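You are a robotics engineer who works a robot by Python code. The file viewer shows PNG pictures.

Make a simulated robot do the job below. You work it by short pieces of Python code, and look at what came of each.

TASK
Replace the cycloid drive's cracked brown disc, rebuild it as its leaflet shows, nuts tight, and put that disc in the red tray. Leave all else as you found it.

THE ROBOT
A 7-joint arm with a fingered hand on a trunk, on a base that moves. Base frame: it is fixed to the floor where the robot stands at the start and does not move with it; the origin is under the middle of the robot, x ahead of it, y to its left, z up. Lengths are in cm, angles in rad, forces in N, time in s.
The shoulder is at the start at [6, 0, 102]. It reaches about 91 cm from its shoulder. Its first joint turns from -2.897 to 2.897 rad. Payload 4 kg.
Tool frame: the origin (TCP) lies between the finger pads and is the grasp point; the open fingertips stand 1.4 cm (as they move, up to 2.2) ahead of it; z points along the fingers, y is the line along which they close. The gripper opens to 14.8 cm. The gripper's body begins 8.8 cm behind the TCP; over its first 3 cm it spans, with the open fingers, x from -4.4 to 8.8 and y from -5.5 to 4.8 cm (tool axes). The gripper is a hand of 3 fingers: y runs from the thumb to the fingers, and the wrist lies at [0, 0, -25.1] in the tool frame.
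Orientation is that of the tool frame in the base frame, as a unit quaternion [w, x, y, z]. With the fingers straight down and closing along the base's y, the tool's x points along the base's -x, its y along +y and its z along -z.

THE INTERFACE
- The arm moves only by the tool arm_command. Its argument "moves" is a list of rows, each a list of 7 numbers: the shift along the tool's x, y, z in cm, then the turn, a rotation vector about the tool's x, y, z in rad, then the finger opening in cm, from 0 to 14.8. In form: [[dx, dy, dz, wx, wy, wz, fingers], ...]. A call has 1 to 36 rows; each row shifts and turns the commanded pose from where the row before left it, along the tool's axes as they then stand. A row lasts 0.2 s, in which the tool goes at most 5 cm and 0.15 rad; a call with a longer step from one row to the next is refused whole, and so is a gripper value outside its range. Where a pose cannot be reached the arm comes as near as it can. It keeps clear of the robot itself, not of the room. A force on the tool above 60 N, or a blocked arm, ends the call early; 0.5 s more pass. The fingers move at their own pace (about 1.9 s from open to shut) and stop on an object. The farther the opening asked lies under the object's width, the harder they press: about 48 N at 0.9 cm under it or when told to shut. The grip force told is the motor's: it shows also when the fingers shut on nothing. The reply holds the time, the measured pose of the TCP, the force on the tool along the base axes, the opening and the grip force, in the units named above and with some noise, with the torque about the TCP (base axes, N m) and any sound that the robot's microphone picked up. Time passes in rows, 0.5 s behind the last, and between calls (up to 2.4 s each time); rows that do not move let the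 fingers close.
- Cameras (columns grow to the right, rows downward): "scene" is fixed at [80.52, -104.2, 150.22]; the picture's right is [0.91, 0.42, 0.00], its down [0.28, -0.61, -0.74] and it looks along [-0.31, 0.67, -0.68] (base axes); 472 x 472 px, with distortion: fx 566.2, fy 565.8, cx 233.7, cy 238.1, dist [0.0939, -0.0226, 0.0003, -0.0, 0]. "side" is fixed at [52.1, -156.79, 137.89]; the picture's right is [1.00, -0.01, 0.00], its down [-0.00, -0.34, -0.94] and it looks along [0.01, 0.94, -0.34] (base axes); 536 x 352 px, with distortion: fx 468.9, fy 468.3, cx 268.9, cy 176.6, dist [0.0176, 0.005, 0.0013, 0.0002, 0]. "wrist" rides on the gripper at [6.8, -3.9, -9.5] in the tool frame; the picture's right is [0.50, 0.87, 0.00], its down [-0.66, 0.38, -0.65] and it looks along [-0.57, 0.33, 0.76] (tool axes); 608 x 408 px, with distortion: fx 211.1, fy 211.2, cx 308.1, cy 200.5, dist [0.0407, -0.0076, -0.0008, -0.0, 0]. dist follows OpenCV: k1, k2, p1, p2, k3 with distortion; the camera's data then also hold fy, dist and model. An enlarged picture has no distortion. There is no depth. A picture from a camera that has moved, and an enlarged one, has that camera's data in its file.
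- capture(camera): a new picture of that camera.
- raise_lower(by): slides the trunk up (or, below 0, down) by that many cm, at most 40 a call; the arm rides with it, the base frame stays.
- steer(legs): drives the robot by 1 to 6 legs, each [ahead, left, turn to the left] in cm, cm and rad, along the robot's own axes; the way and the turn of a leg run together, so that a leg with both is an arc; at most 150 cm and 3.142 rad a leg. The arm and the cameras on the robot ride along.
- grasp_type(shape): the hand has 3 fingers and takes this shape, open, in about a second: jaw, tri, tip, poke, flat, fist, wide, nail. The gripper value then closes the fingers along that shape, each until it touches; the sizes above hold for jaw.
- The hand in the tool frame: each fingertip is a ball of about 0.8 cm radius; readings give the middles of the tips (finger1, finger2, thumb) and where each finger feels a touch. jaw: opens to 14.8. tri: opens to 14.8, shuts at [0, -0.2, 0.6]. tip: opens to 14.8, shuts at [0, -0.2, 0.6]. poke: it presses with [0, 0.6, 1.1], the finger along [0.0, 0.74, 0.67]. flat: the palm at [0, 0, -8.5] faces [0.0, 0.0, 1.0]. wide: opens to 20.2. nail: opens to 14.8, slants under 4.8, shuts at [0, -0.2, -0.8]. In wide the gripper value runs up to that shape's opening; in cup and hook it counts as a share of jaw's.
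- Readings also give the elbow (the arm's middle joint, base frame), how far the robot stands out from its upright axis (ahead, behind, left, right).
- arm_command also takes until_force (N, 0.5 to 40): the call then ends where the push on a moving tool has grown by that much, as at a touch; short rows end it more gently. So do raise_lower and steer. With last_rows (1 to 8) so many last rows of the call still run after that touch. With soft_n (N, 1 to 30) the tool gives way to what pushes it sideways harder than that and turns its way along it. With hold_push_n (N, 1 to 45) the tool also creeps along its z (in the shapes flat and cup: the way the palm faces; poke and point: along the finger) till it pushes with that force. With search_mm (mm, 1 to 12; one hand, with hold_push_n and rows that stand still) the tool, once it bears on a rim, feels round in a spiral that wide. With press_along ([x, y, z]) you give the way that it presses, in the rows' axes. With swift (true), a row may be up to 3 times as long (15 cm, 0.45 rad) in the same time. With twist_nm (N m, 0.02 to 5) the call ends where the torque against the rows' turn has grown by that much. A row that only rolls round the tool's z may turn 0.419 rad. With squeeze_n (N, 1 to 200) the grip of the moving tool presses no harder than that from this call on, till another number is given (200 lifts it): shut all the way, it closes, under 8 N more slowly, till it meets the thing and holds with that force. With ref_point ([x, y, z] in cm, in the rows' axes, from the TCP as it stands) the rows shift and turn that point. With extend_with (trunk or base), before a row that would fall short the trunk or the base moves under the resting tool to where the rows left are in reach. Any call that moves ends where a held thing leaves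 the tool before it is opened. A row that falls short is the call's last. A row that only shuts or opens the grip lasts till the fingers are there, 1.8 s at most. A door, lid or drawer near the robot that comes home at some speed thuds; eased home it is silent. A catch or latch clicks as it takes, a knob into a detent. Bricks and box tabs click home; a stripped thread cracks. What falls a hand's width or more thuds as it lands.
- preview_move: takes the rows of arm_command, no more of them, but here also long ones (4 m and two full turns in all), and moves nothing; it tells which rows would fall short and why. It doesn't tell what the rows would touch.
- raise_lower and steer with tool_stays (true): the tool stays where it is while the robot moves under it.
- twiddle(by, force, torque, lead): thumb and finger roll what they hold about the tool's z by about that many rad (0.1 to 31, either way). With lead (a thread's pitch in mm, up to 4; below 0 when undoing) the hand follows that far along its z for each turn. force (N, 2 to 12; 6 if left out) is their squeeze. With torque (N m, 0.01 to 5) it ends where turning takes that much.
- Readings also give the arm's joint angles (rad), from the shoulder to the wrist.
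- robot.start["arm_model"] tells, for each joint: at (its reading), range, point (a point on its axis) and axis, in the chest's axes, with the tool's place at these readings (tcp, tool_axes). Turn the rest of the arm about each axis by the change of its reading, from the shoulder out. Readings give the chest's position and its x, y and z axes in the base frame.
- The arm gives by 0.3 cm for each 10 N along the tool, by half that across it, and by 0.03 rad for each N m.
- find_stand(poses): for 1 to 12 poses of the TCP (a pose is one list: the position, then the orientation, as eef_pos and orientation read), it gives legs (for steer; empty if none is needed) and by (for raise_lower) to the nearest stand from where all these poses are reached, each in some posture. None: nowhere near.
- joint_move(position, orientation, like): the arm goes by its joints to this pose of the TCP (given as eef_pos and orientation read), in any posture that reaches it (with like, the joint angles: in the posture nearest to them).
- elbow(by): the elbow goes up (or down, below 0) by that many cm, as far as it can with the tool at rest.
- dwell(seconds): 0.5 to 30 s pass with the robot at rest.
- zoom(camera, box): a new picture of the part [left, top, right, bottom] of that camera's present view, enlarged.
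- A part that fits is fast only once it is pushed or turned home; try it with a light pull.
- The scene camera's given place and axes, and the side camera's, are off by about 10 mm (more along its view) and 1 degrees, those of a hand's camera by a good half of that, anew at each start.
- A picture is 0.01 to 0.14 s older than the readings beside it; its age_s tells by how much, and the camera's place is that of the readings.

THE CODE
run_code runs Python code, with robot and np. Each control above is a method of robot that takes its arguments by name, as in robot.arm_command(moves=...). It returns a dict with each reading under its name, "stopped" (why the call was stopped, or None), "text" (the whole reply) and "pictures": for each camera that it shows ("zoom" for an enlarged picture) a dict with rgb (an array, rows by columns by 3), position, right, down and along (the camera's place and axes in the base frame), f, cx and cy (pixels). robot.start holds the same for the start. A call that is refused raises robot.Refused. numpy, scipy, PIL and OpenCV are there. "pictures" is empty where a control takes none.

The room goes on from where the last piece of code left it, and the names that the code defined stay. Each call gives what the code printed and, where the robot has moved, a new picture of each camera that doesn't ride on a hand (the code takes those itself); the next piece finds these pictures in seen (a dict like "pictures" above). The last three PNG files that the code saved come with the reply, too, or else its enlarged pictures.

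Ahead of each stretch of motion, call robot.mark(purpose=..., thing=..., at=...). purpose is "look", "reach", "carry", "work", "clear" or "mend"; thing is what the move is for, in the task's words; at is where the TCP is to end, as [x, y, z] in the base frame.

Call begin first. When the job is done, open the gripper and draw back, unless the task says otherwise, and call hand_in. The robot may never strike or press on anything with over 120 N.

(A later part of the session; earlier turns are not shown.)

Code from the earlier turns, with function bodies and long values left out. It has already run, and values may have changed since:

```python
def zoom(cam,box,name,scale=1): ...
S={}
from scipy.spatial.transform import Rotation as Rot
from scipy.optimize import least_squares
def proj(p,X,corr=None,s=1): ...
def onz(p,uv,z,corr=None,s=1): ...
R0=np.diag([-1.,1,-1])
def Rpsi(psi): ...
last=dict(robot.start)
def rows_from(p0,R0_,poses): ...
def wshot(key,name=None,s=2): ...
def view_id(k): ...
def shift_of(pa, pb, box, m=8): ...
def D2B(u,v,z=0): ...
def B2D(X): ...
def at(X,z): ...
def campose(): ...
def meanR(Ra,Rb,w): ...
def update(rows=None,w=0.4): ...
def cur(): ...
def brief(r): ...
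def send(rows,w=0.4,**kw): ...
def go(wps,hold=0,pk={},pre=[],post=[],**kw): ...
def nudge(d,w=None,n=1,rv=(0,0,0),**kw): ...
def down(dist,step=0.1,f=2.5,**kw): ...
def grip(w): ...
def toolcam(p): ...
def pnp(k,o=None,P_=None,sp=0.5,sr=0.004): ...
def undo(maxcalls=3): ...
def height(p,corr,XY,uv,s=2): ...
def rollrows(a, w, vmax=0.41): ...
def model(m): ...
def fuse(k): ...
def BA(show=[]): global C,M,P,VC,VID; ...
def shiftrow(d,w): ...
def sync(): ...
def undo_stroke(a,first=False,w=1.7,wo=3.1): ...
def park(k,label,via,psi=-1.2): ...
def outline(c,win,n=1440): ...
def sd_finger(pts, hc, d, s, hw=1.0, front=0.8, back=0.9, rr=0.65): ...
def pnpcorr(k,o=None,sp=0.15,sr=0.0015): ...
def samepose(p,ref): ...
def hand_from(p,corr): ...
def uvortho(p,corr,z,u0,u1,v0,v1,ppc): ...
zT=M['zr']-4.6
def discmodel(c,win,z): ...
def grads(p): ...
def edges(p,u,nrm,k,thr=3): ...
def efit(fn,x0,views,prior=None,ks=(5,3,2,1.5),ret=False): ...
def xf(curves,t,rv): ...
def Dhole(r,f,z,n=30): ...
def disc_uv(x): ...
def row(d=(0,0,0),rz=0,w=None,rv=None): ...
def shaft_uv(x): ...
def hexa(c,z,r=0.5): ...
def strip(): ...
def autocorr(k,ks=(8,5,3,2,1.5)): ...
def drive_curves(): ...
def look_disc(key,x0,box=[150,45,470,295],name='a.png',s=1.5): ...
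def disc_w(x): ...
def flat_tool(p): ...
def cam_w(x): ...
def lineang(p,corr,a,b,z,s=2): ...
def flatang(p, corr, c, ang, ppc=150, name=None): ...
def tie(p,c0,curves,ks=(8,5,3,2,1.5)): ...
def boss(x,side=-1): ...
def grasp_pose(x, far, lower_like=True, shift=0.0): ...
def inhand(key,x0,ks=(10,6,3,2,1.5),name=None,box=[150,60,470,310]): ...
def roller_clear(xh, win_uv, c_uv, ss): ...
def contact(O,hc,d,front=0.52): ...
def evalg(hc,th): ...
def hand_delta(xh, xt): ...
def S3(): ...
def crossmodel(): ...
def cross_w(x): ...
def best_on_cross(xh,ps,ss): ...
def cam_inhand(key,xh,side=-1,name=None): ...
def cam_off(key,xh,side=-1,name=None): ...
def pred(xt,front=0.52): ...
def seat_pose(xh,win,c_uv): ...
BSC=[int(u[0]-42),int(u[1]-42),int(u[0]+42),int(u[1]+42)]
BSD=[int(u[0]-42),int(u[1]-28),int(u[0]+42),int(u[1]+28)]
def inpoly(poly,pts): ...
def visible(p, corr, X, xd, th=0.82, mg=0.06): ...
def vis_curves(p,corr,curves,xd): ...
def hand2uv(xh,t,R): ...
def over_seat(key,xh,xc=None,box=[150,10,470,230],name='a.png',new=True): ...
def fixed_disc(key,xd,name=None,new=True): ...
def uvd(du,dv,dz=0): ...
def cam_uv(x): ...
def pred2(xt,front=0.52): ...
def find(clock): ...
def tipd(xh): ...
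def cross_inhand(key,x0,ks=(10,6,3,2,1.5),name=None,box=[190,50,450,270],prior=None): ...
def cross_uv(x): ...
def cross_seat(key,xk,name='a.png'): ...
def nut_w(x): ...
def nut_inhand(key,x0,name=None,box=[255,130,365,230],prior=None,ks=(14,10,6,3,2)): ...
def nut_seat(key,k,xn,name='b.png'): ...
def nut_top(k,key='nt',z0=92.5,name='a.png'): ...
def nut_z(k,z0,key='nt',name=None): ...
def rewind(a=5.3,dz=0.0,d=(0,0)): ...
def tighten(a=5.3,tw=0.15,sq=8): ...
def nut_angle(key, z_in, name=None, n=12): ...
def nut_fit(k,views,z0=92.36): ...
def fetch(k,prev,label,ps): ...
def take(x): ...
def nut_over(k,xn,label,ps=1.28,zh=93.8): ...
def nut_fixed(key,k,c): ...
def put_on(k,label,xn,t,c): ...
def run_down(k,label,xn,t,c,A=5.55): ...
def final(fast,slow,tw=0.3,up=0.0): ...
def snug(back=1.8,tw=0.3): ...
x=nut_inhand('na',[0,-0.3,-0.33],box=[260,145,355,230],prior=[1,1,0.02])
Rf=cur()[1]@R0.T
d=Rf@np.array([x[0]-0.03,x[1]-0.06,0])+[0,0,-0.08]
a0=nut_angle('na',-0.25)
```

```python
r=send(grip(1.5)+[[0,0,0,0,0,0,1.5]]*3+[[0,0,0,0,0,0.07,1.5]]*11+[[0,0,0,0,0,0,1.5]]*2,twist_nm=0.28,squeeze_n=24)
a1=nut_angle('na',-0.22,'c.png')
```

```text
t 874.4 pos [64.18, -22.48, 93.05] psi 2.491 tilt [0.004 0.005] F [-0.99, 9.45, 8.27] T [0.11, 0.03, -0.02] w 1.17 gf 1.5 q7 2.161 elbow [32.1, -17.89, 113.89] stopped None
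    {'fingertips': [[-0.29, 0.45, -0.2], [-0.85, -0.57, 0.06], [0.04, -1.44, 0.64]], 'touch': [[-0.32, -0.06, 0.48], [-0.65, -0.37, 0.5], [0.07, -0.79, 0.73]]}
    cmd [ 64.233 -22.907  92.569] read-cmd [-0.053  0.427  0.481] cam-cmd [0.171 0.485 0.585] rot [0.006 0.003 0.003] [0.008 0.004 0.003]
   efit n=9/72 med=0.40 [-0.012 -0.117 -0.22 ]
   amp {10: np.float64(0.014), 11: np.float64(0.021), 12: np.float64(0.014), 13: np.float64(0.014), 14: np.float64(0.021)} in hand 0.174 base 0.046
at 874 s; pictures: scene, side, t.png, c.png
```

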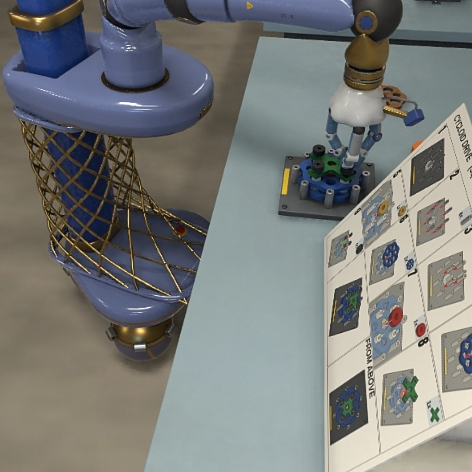

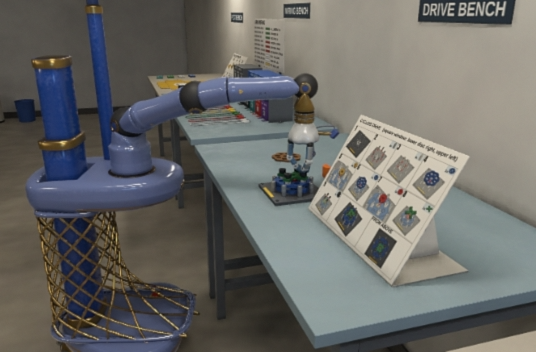

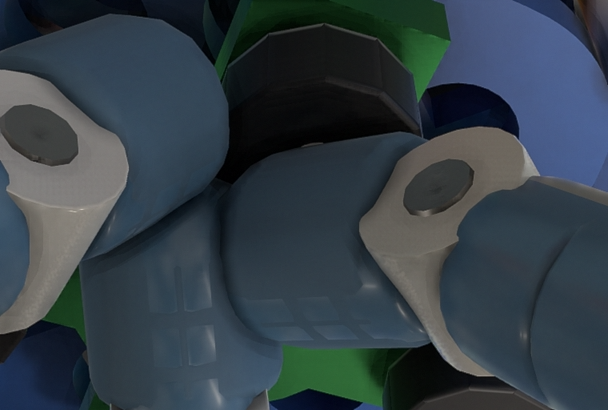

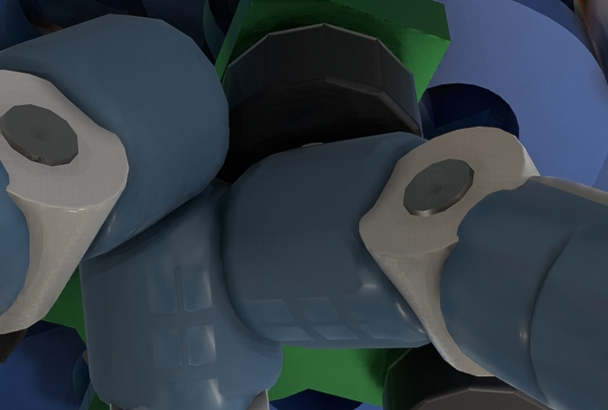

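```python
robot.mark(purpose='clear',thing='fourth nut',at=[64.2,-22.9,95.5])
send(row((0,0,0.5),w=3.1)+row((0,0,0.9),w=3.1)+row((0,0,0.9),w=3.1)+row((0,0,0.6),w=3.1)+grip(3.6),squeeze_n=8)
res_={k:[] for k in 'ABCD'}
for i in range(3):
    S['q1']=zoom('scene',BSC,'b.png',1.3); S['q2']=zoom('side',BSD,'c.png',1.3)
    for k in 'ABCD': res_[k].append(nut_fit(k,[(S['q1'],C[0]),(S['q2'],C[1])])[0])
print({k:np.round(np.mean(v),4) for k,v in res_.items()})
```

```text
t 875.8 pos [64.14, -22.91, 95.51] psi 2.488 tilt [0.003 0.001] F [-0.1, 0.4, -0.2] T [-0.02, -0.01, 0.04] w 3.65 gf 0.0 q7 2.119 elbow [32.82, -16.42, 114.68] stopped None
    {'fingertips': [[2.31, 1.29, 0.6], [-2.35, 1.36, 0.7], [-0.07, -2.57, 0.58]]}
    cmd [ 64.256 -22.725  95.682] read-cmd [-0.116 -0.185 -0.172] cam-cmd [ 0.185 -0.116 -0.215] rot [-0.     0.003 -0.001] [-0.001  0.005 -0.   ]
   efit n=126/144 med=0.30 [92.359 -0.001 -0.001]
   efit n=108/144 med=0.34 [92.374 -0.001 -0.   ]
   efit n=130/144 med=0.40 [92.377 -0.001  0.001]
   efit n=88/144 med=0.51 [92.374 -0.021 -0.003]
   efit n=126/144 med=0.30 [92.359 -0.001 -0.001]
   efit n=111/144 med=0.35 [92.372 -0.    -0.   ]
   efit n=130/144 med=0.42 [92.375 -0.001  0.001]
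   efit n=86/144 med=0.50 [92.374 -0.021 -0.003]
   efit n=125/144 med=0.30 [92.359 -0.    -0.001]
   efit n=110/144 med=0.35 [92.373 -0.    -0.   ]
   efit n=131/144 med=0.41 [92.377 -0.001  0.001]
   efit n=87/144 med=0.48 [92.371 -0.018 -0.003]
{'A': np.float64(92.3594), 'B': np.float64(92.3731), 'C': np.float64(92.3765), 'D': np.float64(92.3731)}
at 876 s; pictures: scene, side, b.png, c.png
```

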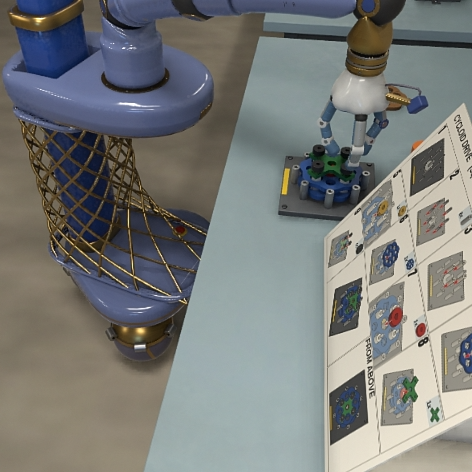

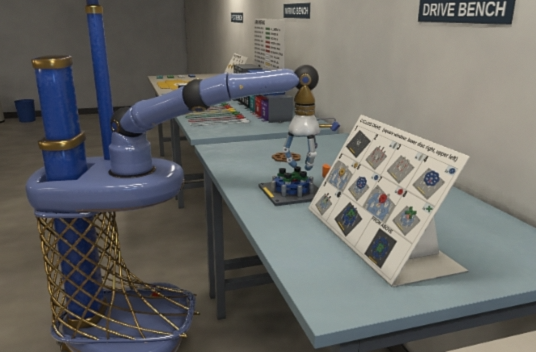

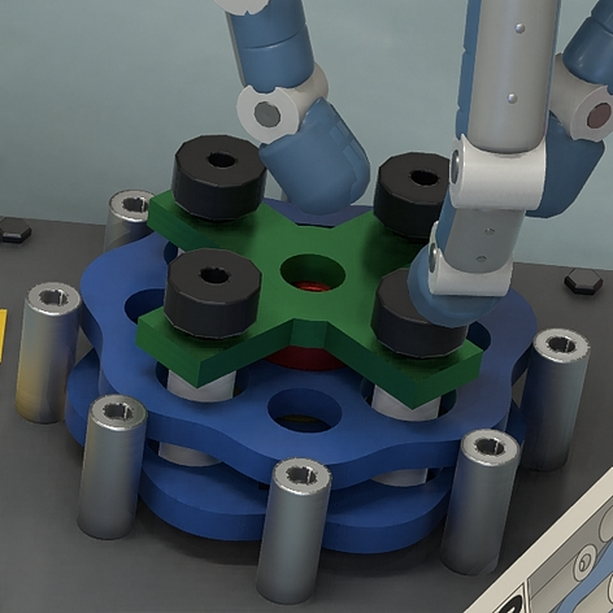

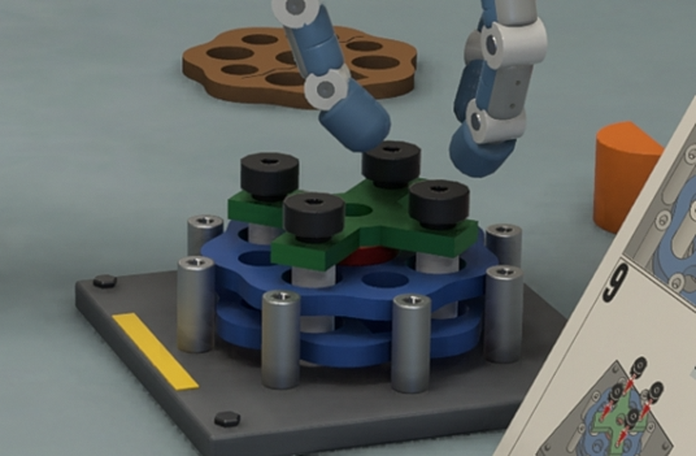

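```python
import inspect
from PIL import Image
a=robot.capture(camera='scene'); b=robot.capture(camera='side')
Image.fromarray(a['pictures']['scene']['rgb']).resize((944,944),Image.LANCZOS).save('scene_now.png')
Image.fromarray(b['pictures']['side']['rgb']).resize((1072,704),Image.LANCZOS).save('side_now.png')
w=robot.capture(camera='wrist'); Image.fromarray(w['pictures']['wrist']['rgb']).resize((1216,816),Image.LANCZOS).save('wrist_now.png')
```

```text
at 876 s; pictures: scene_now.png, side_now.png, wrist_now.png
```

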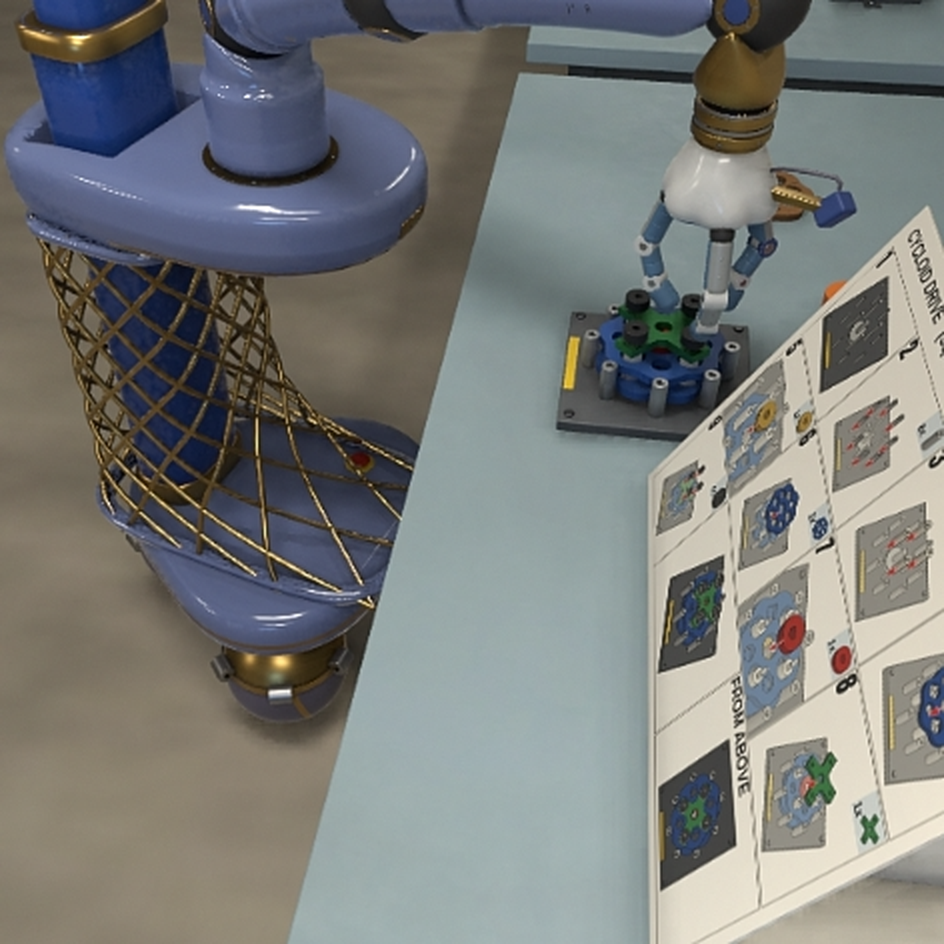

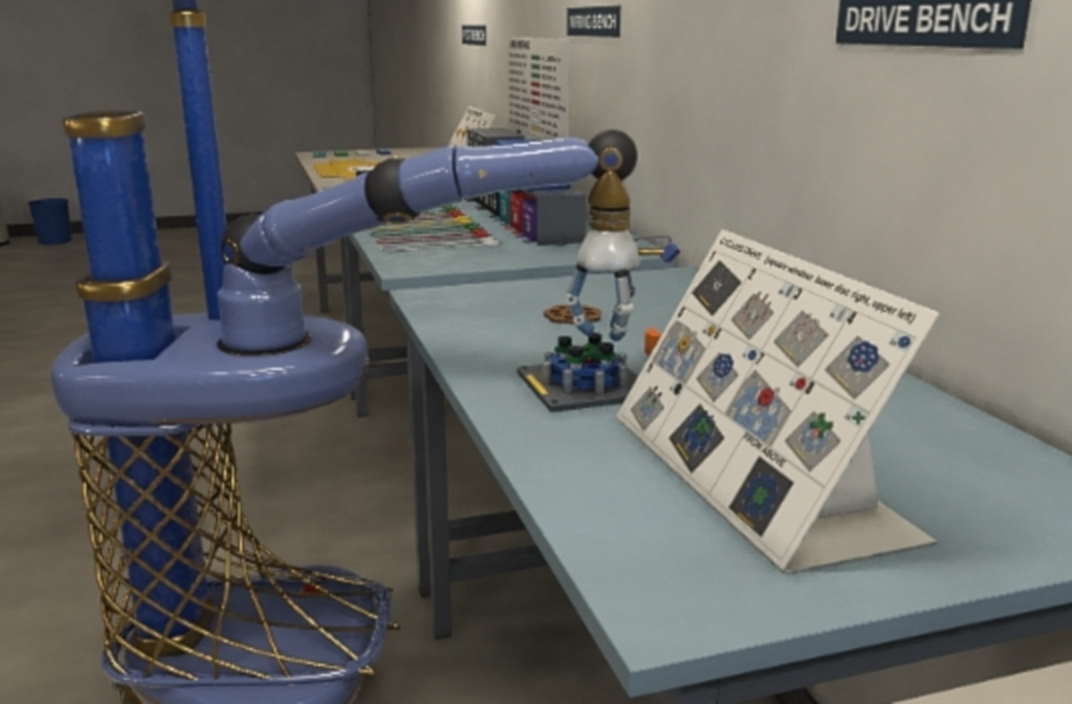

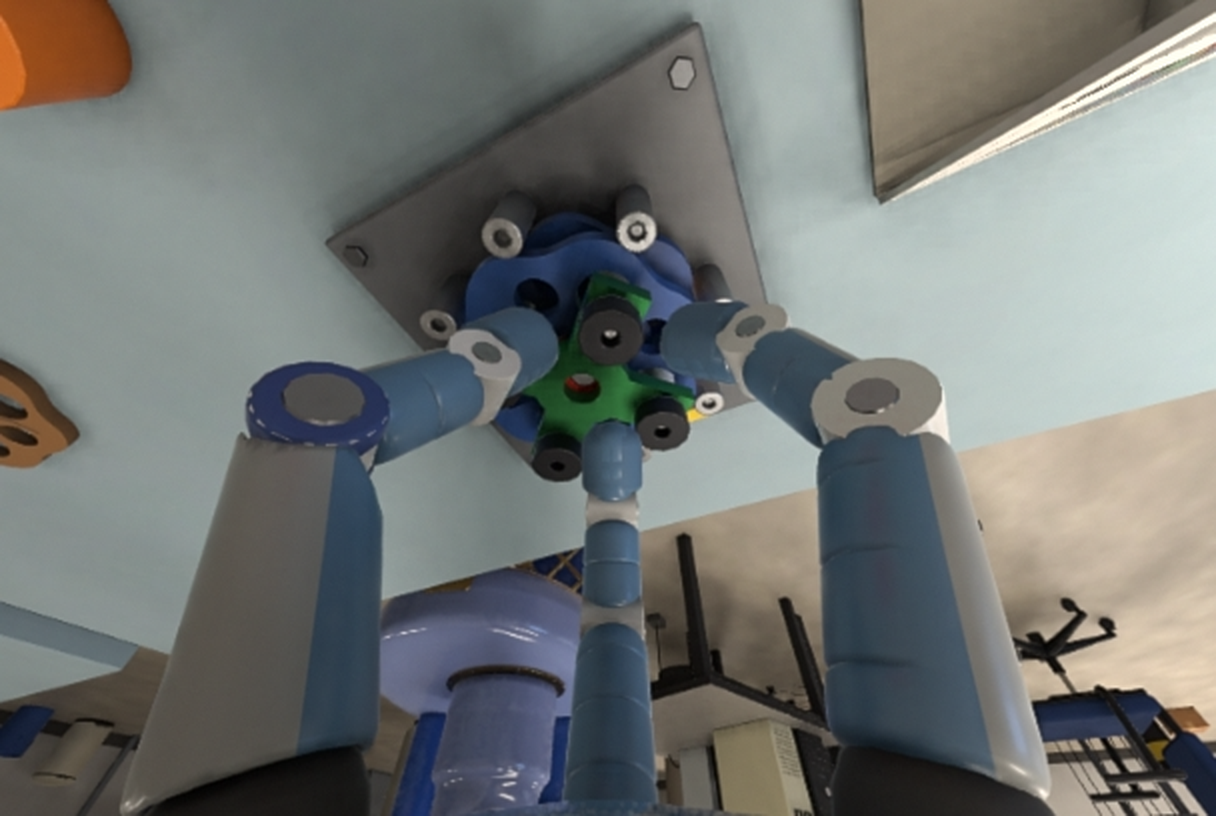

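```python
import cv2
def redcount(p):
    im=p['rgb'].astype(int); m=(im[...,0]>90)&(im[...,0]>2.2*im[...,1])&(im[...,0]>2.2*im[...,2])&(im[...,1]<70); return m.sum()
def walk(name,o,d=0):
    if isinstance(o,dict):
        if 'rgb' in o and 'position' in o: yield name,o
        elif d<3:
            for k,v in list(o.items()): yield from walk(name+'['+repr(k)+']',v,d+1)
    elif isinstance(o,(list,tuple)) and d<3 and len(o)<300:
        for k,v in enumerate(o): yield from walk(name+'[%d]'%k,v,d+1)
ALL=[]
for n_,o in list(globals().items()):
    if n_.startswith('_') or n_=='ALL': continue
    ALL+=list(walk(n_,o))
print(len(ALL))
for n_,p in ALL:
    pos=np.array(p['position'])
    if pos[1]>-80 and p['f']<260:
        print(n_,p['rgb'].shape,np.round(pos,1),np.round(p['along'],2),redcount(p))
print(last['joint_angles'] if 'joint_angles' in last else last.keys())
print(last['text'])
```

```text
251
S['wr0'] (408, 608, 3) [ 16.2 -40.5 111.7] [ 0.57  0.33 -0.76] 1909
S['wr1'] (408, 608, 3) [ 39.5 -25.7 110.5] [ 0.64  0.15 -0.76] 1833
S['wr2'] (408, 608, 3) [ 52.6 -14.4 105. ] [ 0.46 -0.46 -0.76] 6963
S['t_w'] (408, 608, 3) [ 39.  -11.5  96.1] [ 0.56  0.33 -0.76] 459
S['upw'] (408, 608, 3) [ 55.7 -24.6 100.3] [ 0.61  0.28 -0.74] 4840
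st['pictures']['wrist'] (408, 608, 3) [ 16.2 -40.5 111.7] [ 0.57  0.33 -0.76] 1956
robot_wrist (408, 608, 3) [38.1 -9.6 96.2] [ 0.64  0.12 -0.76] 3548
w['pictures']['wrist'] (408, 608, 3) [ 72.1 -23.9 105. ] [-0.65  0.08 -0.76] 1
dict_keys(['stopped', 'text', 'clock', 'eef_pos', 'orientation', 'force', 'torque', 'width', 'gripper_force', 'shape', 'fingertips', 'joint angles', 'elbow', "joints allow a turn about the tool's z of", 'trunk travel left (down, up)', 'robot x, y, heading', 'stands out', 'chest position', 'chest axes', 'pictures'])
clock: 875.8
eef_pos: [64.14, -22.91, 95.51]
orientation: [-0.001, 0.947, -0.321, 0.001]
force: [-0.1, 0.4, -0.2]
torque: [-0.02, -0.01, 0.04]
width: 3.65
gripper_force: 0.0
shape: tip
fingertips: [[2.31, 1.29, 0.6], [-2.35, 1.36, 0.7], [-0.07, -2.57, 0.58]]
joint angles: [-2.48, -1.148, -1.986, 0.609, -0.998, 1.693, 2.119]
elbow: [32.82, -16.42, 114.68]
joints allow a turn about the tool's z of: [0.873, -5.061]
trunk travel left (down, up): [-45.7, 13.3]
robot x, y, heading: [-0.08, -0.14, -0.004]
stands out: [75.0, 28.5, 31.0, 29.5]
chest position: [0.02, 0.02, 102.27]
chest axes: [[1.0, 0.0, -0.0001], [0.0, 1.0, 0.0], [0.0001, 0.0, 1.0]]
at 876 s; pictures: none, as the robot has not moved
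```

```python
for k in ('wr0','wr1','wr2'):
    Image.fromarray(S[k]['rgb']).resize((1824,1224),Image.LANCZOS).save(k+'_big.png')
```

```text
at 876 s; pictures: wr0_big.png, wr1_big.png, wr2_big.png
```

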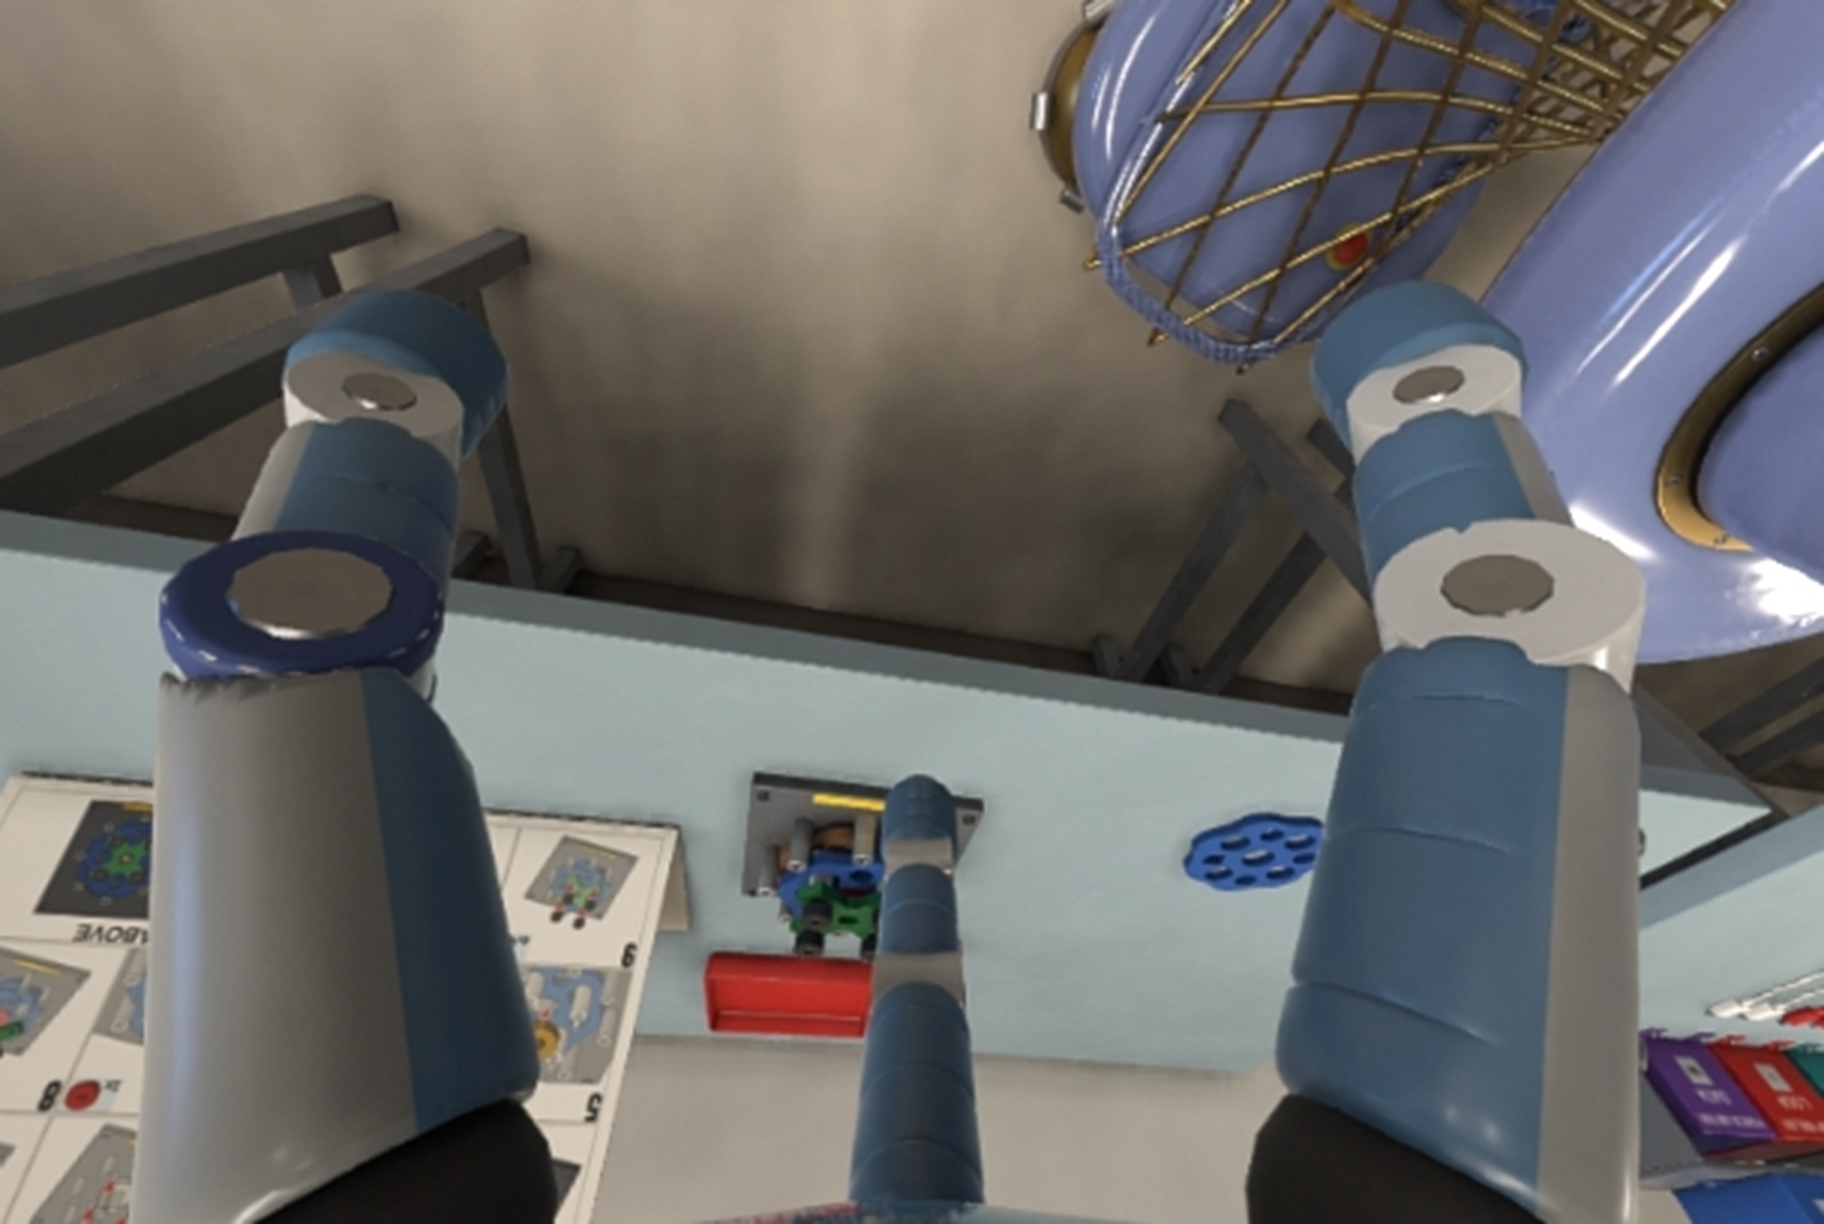

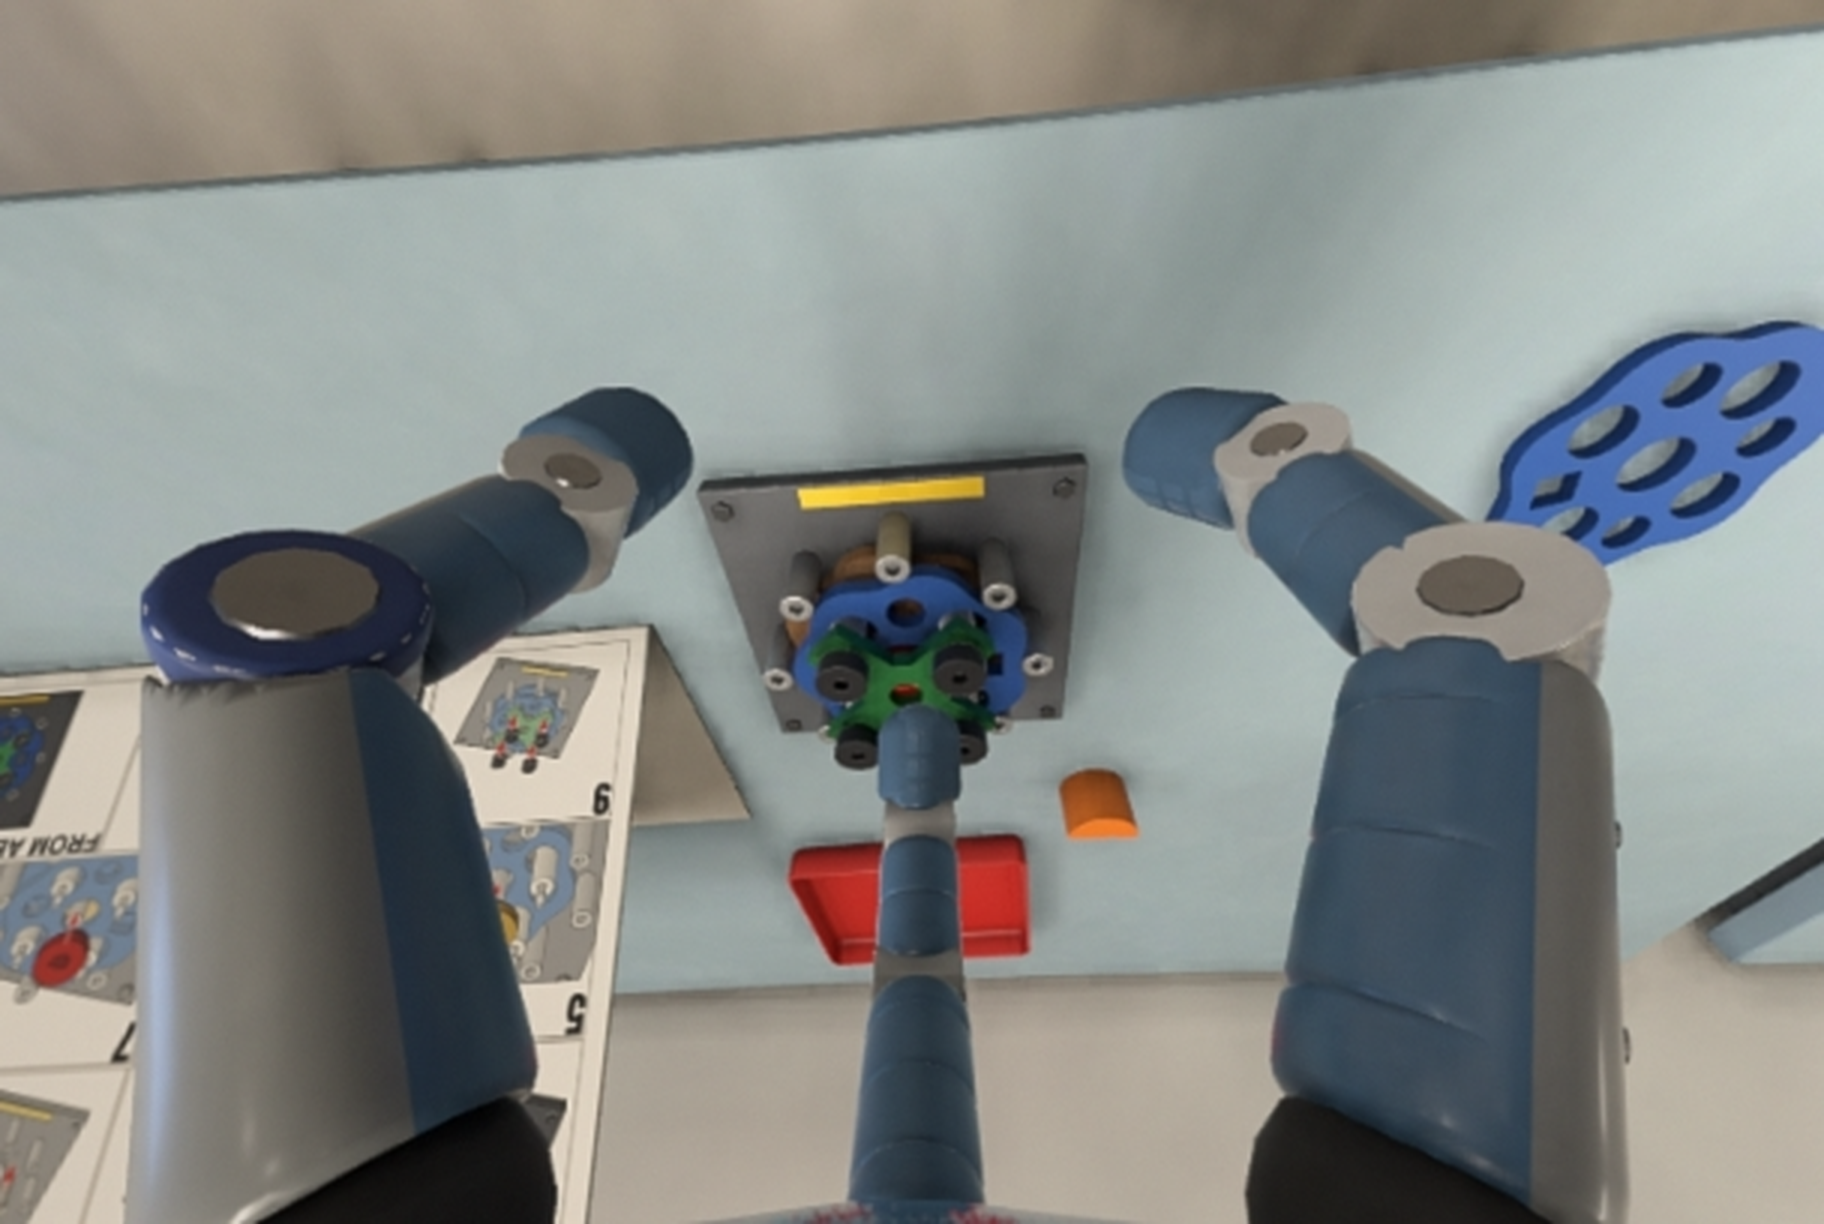

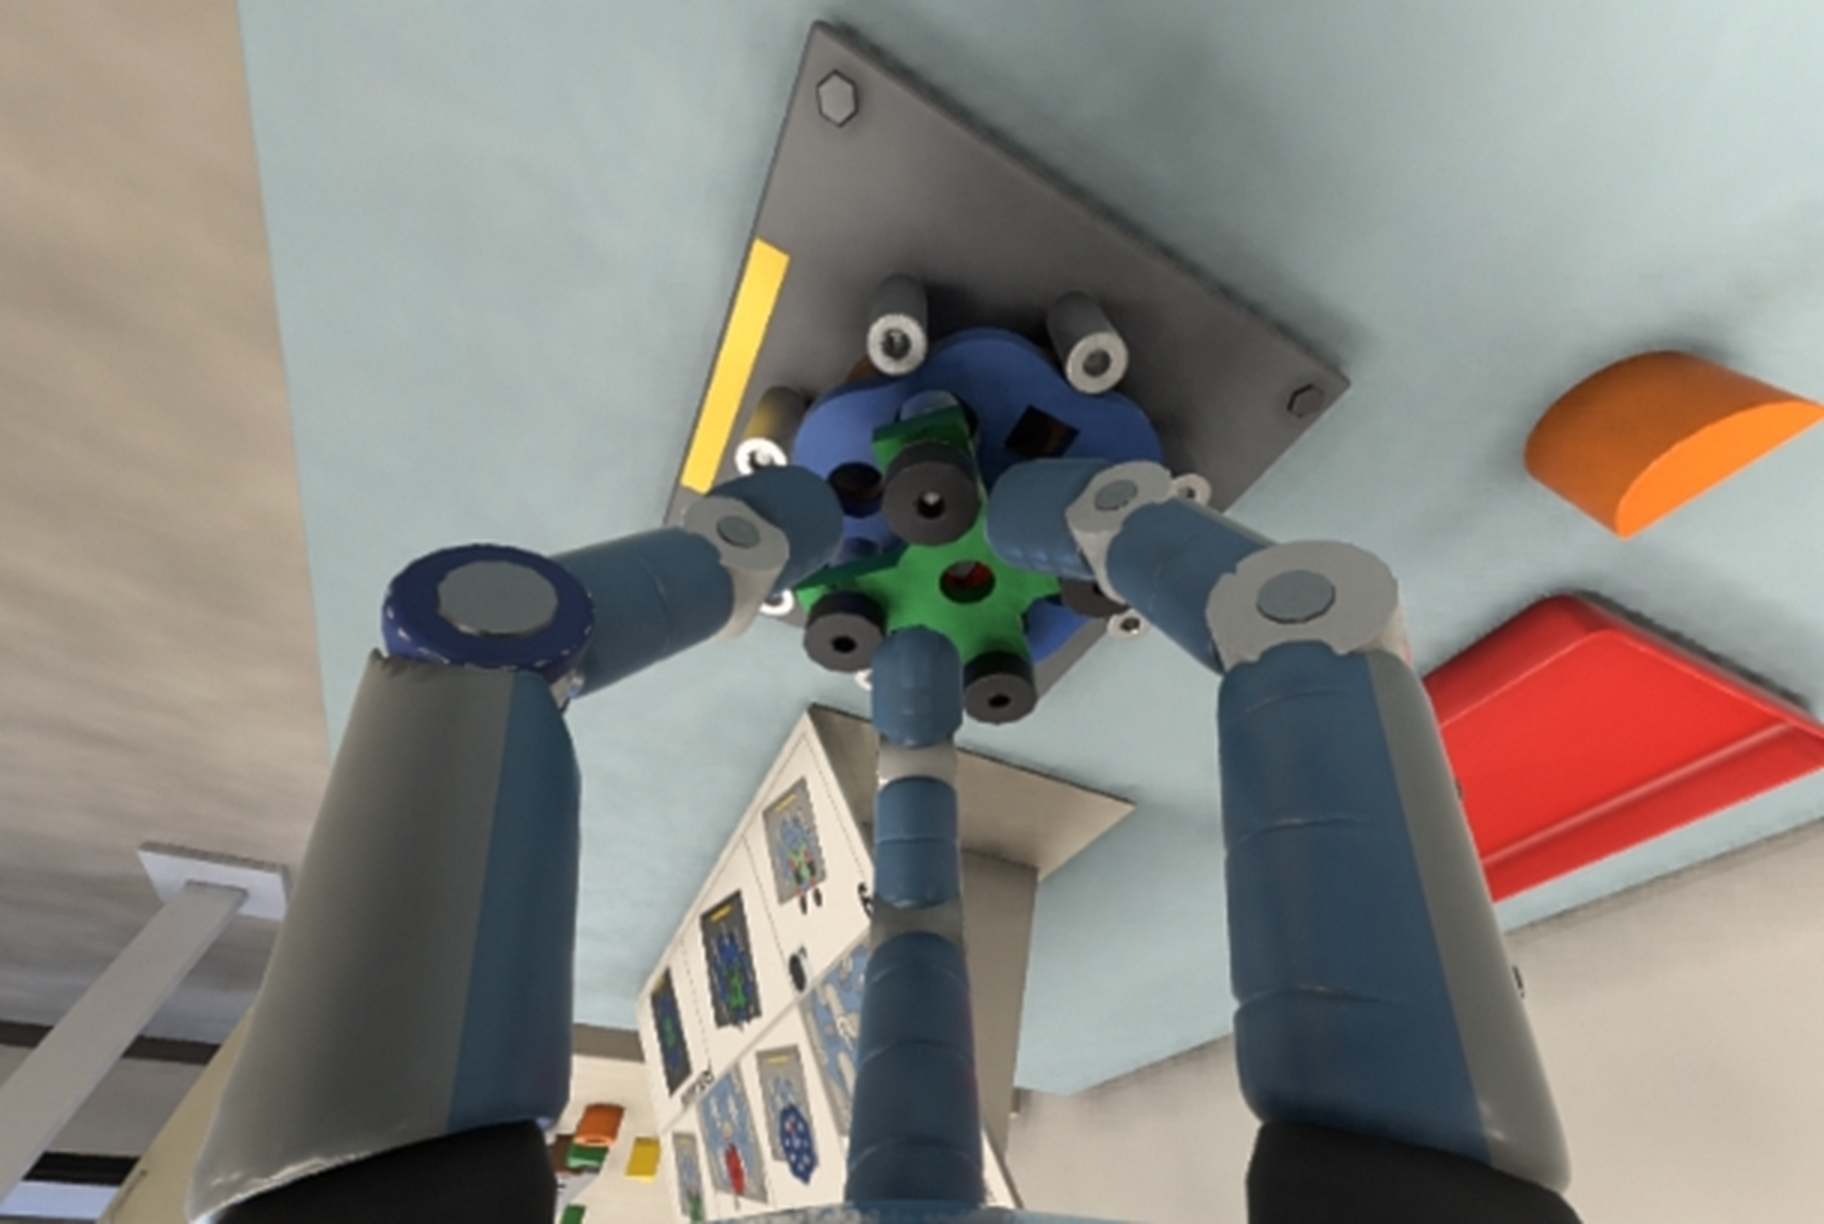

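```python
def tray_pts(x):
    cx,cy,yaw,L,W,H=x
    c,s=np.cos(yaw),np.sin(yaw)
    f=lambda a,b,z: np.array([cx+c*a*L/2-s*b*W/2,cy+s*a*L/2+c*b*W/2,zT+z])
    return f
obs=[('wr1',(-1,-1,0),(794,849)),('wr1',(-1,1,0),(1023,833)),('wr1',(-1,-1,1),(787,880)),('wr1',(-1,1,1),(1029,866)),('wr1',(1,-1,1),(835,966)),('wr1',(1,1,1),(1031,955)),
     ('wr0',(-1,-1,0),(709,952)),('wr0',(-1,-1,1),(703,984)),('wr0',(1,-1,1),(709,1033)),('wr2',(-1,1,0),(1565,587)),('wr2',(-1,1,1),(1612,622))]
def res(x):
    f=tray_pts(x); o=[]
    for k,(a,b,z),uv in obs: o+=list(proj(S[k],f(a,b,z*x[5]),C[2],3)[0]-np.array(uv))
    return np.array(o)
r=least_squares(res,[91,-12,0.3,18,20,3]); TR=r.x; print(TR,np.round(r.fun,1))
f=tray_pts(TR)
for a in(-1,1):
    for b in(-1,1): print(a,b,np.round(f(a,b,0),1))
# wall line
for k,uv in (('wr1',(700,993)),('wr1',(1200,970)),('wr2',(1600,905)),('wr2',(1200,1050))): print('wall',np.round(onz(S[k],uv,zT,C[2],3),1))
for k,uv in (('wr1',(750,819)),('wr1',(650,625)),('wr2',(1136,805)),('wr2',(812,705))): print('leaflet foot',np.round(onz(S[k],uv,zT,C[2],3),1))
for k,uv in (('wr2',(1660,350)),('wr2',(1525,455)),('wr1',(1095,768))): print('orange',np.round(onz(S[k],uv,zT,C[2],3),1))
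print(M.keys() if isinstance(M,dict) else M)
print(C[0],C[1],C[2])
u=proj(seen['side'],[61.1,15.9,85.78],C[1])[0]; print(u)
u0=proj(seen['scene'],[61.1,15.9,85.78],C[0])[0]; print(u0)
bx=[int(u[0])-24,int(u[1])-16,int(u[0])+24,int(u[1])+16]
S['br_sd']=zoom('side',bx,'br_sd.png')
bx0=[int(u0[0])-30,int(u0[1])-30,int(u0[0])+30,int(u0[1])+30]
S['br_sc']=zoom('scene',bx0,'br_sc.png')
```

```text
[ 92.598 -13.688   0.349  16.789  18.04    2.342] [-1.1  0.8  1.   0.4  1.  -0.5 -0.9 -2.7  0.7  0.   1.3  0.1 -0.4 -0.5 -0.7 -6.9  0.9 -1.  -1.2 -1.6  2.2  4.3]
-1 -1 [ 87.8 -25.   84.9]
-1 1 [81.6 -8.1 84.9]
1 -1 [103.6 -19.3  84.9]
1 1 [97.4 -2.3 84.9]
wall [120.2 -32.   84.9]
wall [102.9  17.9  84.9]
wall [114.4 -13.6  84.9]
wall [125.  -48.4  84.9]
leaflet foot [ 84.  -28.5  84.9]
leaflet foot [ 65.4 -34.7  84.9]
leaflet foot [ 83.5 -28.5  84.9]
leaflet foot [ 65.3 -34.6  84.9]
orange [73.1 -3.9 84.9]
orange [74.2 -7.5 84.9]
orange [72.5 -6.1 84.9]
dict_keys(['cx', 'cy', 'yaw', 'zn', 'rn', 'zr', 'rr', 'ar', 'zb', 'rb', 'sx', 'sy', 'syaw', 'zs', 'rh', 'rk'])
[-0.02   0.387  0.511 -0.003  0.001 -0.014] [ 0.041  0.169 -0.317  0.009  0.004 -0.005] [ 0.15  -0.243  0.173 -0.001 -0.001  0.007]
[286.401 156.047]
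[380.784  95.701]
at 876 s; pictures: br_sd.png, br_sc.png
```

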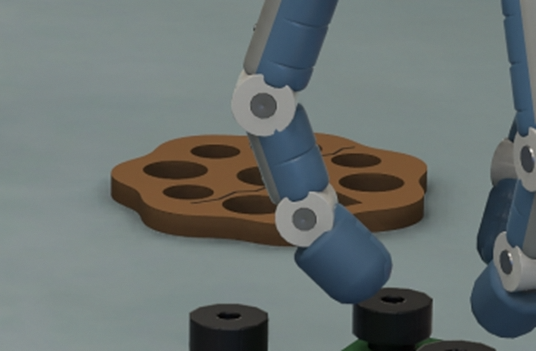

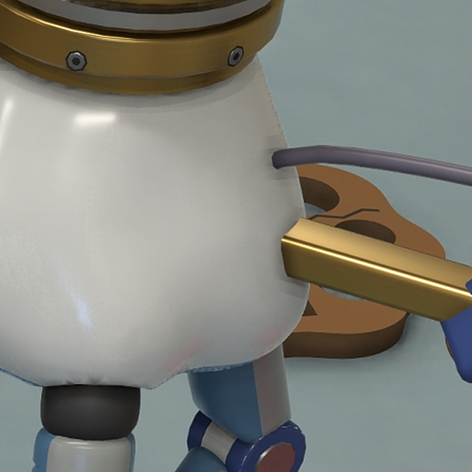

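```python
E=[onz(S['wr1'],uv,zT,C[2],3) for uv in ((100,197),(900,128),(1700,45))]+[onz(seen['scene'],np.array(uv)/2,zT,C[0]) for uv in ((519,74),(400,520),(289,940))]
E=np.array(E); print(np.round(E,1))
d=np.linalg.svd(E[:,:2]-E[:,:2].mean(0))[2]; nrm=d[1]*np.sign(d[1][0]); print('normal',nrm,np.arctan2(nrm[1],nrm[0]),'dist',E[:,:2]@nrm)
print('tray depth',TR[:2]@nrm,'lat',TR[:2]@np.array([-nrm[1],nrm[0]]))
def quat(R): q=Rot.from_matrix(R).as_quat(); return [float(q[3]),*map(float,q[:3])]
for ps in (0,0.8,-0.8):
    for X in ([92.6,-13.7,87.5],[90.5,-14.4,87.5]):
        r=robot.find_stand(poses=[X+quat(Rpsi(ps))]); print(ps,X,r['text'])
am=robot.start['arm_model']; print(am)
print(robot.start['text'])
zoom('side',[0,40,260,352],'robot_side.png'); zoom('scene',[0,0,300,400],'robot_scene.png')
```

```text
[[ 49.5 -50.8  84.9]
 [ 41.5 -25.8  84.9]
 [ 34.8  -3.3  84.9]
 [ 23.3  34.3  84.9]
 [ 48.5 -47.7  84.9]
 [ 58.7 -80.6  84.9]]
normal [0.956 0.295] 0.2990388343369146 dist [32.307 32.07  32.243 32.392 32.278 32.375]
tray depth 84.45614182388807 lat -40.36046210100042
0 [92.6, -13.7, 87.5] legs: [[37.5, 0.0, 0.0], [0.0, 0.0, 0.262]]
by: 10.0
0 [90.5, -14.4, 87.5] legs: [[30.0, -15.0, 0.0]]
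by: 10.0
0.8 [92.6, -13.7, 87.5] legs: [[37.5, 0.0, 0.0], [0.0, 0.0, 0.262]]
by: 10.0
0.8 [90.5, -14.4, 87.5] legs: [[30.0, -15.0, 0.0]]
by: 10.0
-0.8 [92.6, -13.7, 87.5] legs: [[37.5, 0.0, 0.0], [0.0, 0.0, 0.262]]
by: 10.0
-0.8 [90.5, -14.4, 87.5] legs: [[30.0, -15.0, 0.0]]
by: 10.0
{'at': [-0.9053, -0.70895, -1.50465, 1.75912, -0.7114, 1.47044, -2.06315], 'range': [[-2.86234, 2.86234], [-1.46608, 2.05949], [-2.56563, 2.56563], [0.03491, 2.56563], [-2.86234, 2.86234], [-2.00713, 2.00713], [-3.00197, 3.00197]], 'point': [[6.0, 0.0, -16.17], [6.01, 0.0, 0.02], [1.95, -5.17, 7.68], [-4.54, -19.34, 25.73], [3.65, -26.44, 27.45], [22.93, -36.78, 25.25], [22.93, -36.79, 18.25]], 'axis': [[-0.0001, 0.0, -1.0], [-0.7866, 0.6174, 0.0], [-0.4019, -0.5121, 0.7591], [0.4156, 0.6367, 0.6495], [0.8767, -0.4705, -0.0998], [0.4729, 0.8811, -0.0002], [0.0003, -0.0004, -1.0]], 'slides': [False, False, False, False, False, False, False], 'tcp': [22.93, -36.79, 0.19], 'tool_axes': [[-1.0, 0.0002, -0.0003], [0.0002, 1.0, -0.0004], [0.0003, -0.0004, -1.0]]}
clock: 0.0
eef_pos: [22.98, -36.77, 102.15]
orientation: [0.001, 0.001, 1.0, 0.0]
force: [0.0, 0.7, -0.3]
torque: [0.01, 0.06, 0.03]
width: 14.77
gripper_force: 0.1
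shape: jaw
fingertips: [[7.11, 4.04, 0.59], [-7.08, 4.07, 0.58], [0.03, -8.18, 0.55]]
joint angles: [-0.906, -0.709, -1.504, 1.759, -0.712, 1.47, -2.063]
elbow: [-4.74, -19.46, 127.55]
trunk travel left (down, up): [-45.5, 13.5]
robot x, y, heading: [-0.08, -0.14, -0.004]
stands out: [31.2, 28.5, 31.0, 45.9]
chest position: [-0.04, 0.01, 102.06]
chest axes: [[1.0, 0.0, 0.0001], [0.0, 1.0, 0.0], [-0.0001, 0.0, 1.0]]
at 876 s; pictures: scene, side, robot_side.png, robot_scene.png
```

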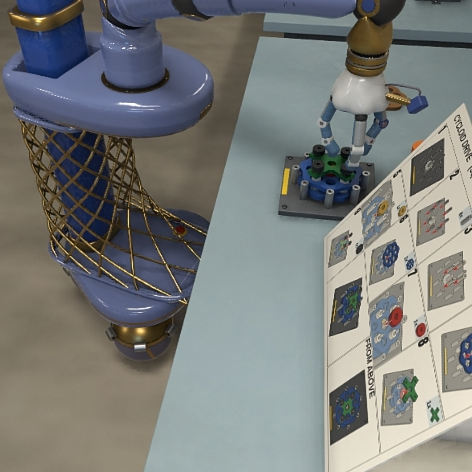

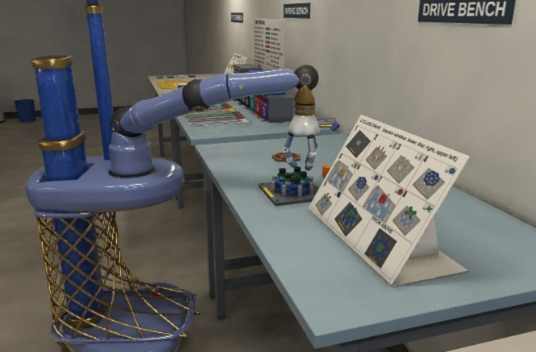

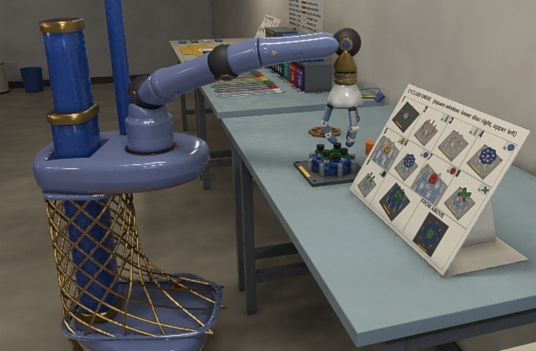

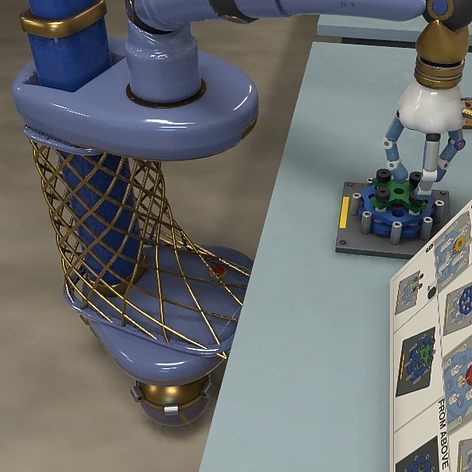

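```python
S['pl_sd']=zoom('side',[10,130,230,274],'pl_sd.png',2)
S['pl_sc']=zoom('scene',[0,0,240,240],'pl_sc.png',2)
S['lg_sd']=zoom('side',[20,200,280,352],'lg_sd.png',2)
print(S['pl_sd']['rgb'].shape,S['pl_sc']['rgb'].shape,S['lg_sd']['rgb'].shape)
```

```text
(351, 536, 3) (472, 472, 3) (351, 536, 3)
at 876 s; pictures: pl_sd.png, pl_sc.png, lg_sd.png
```

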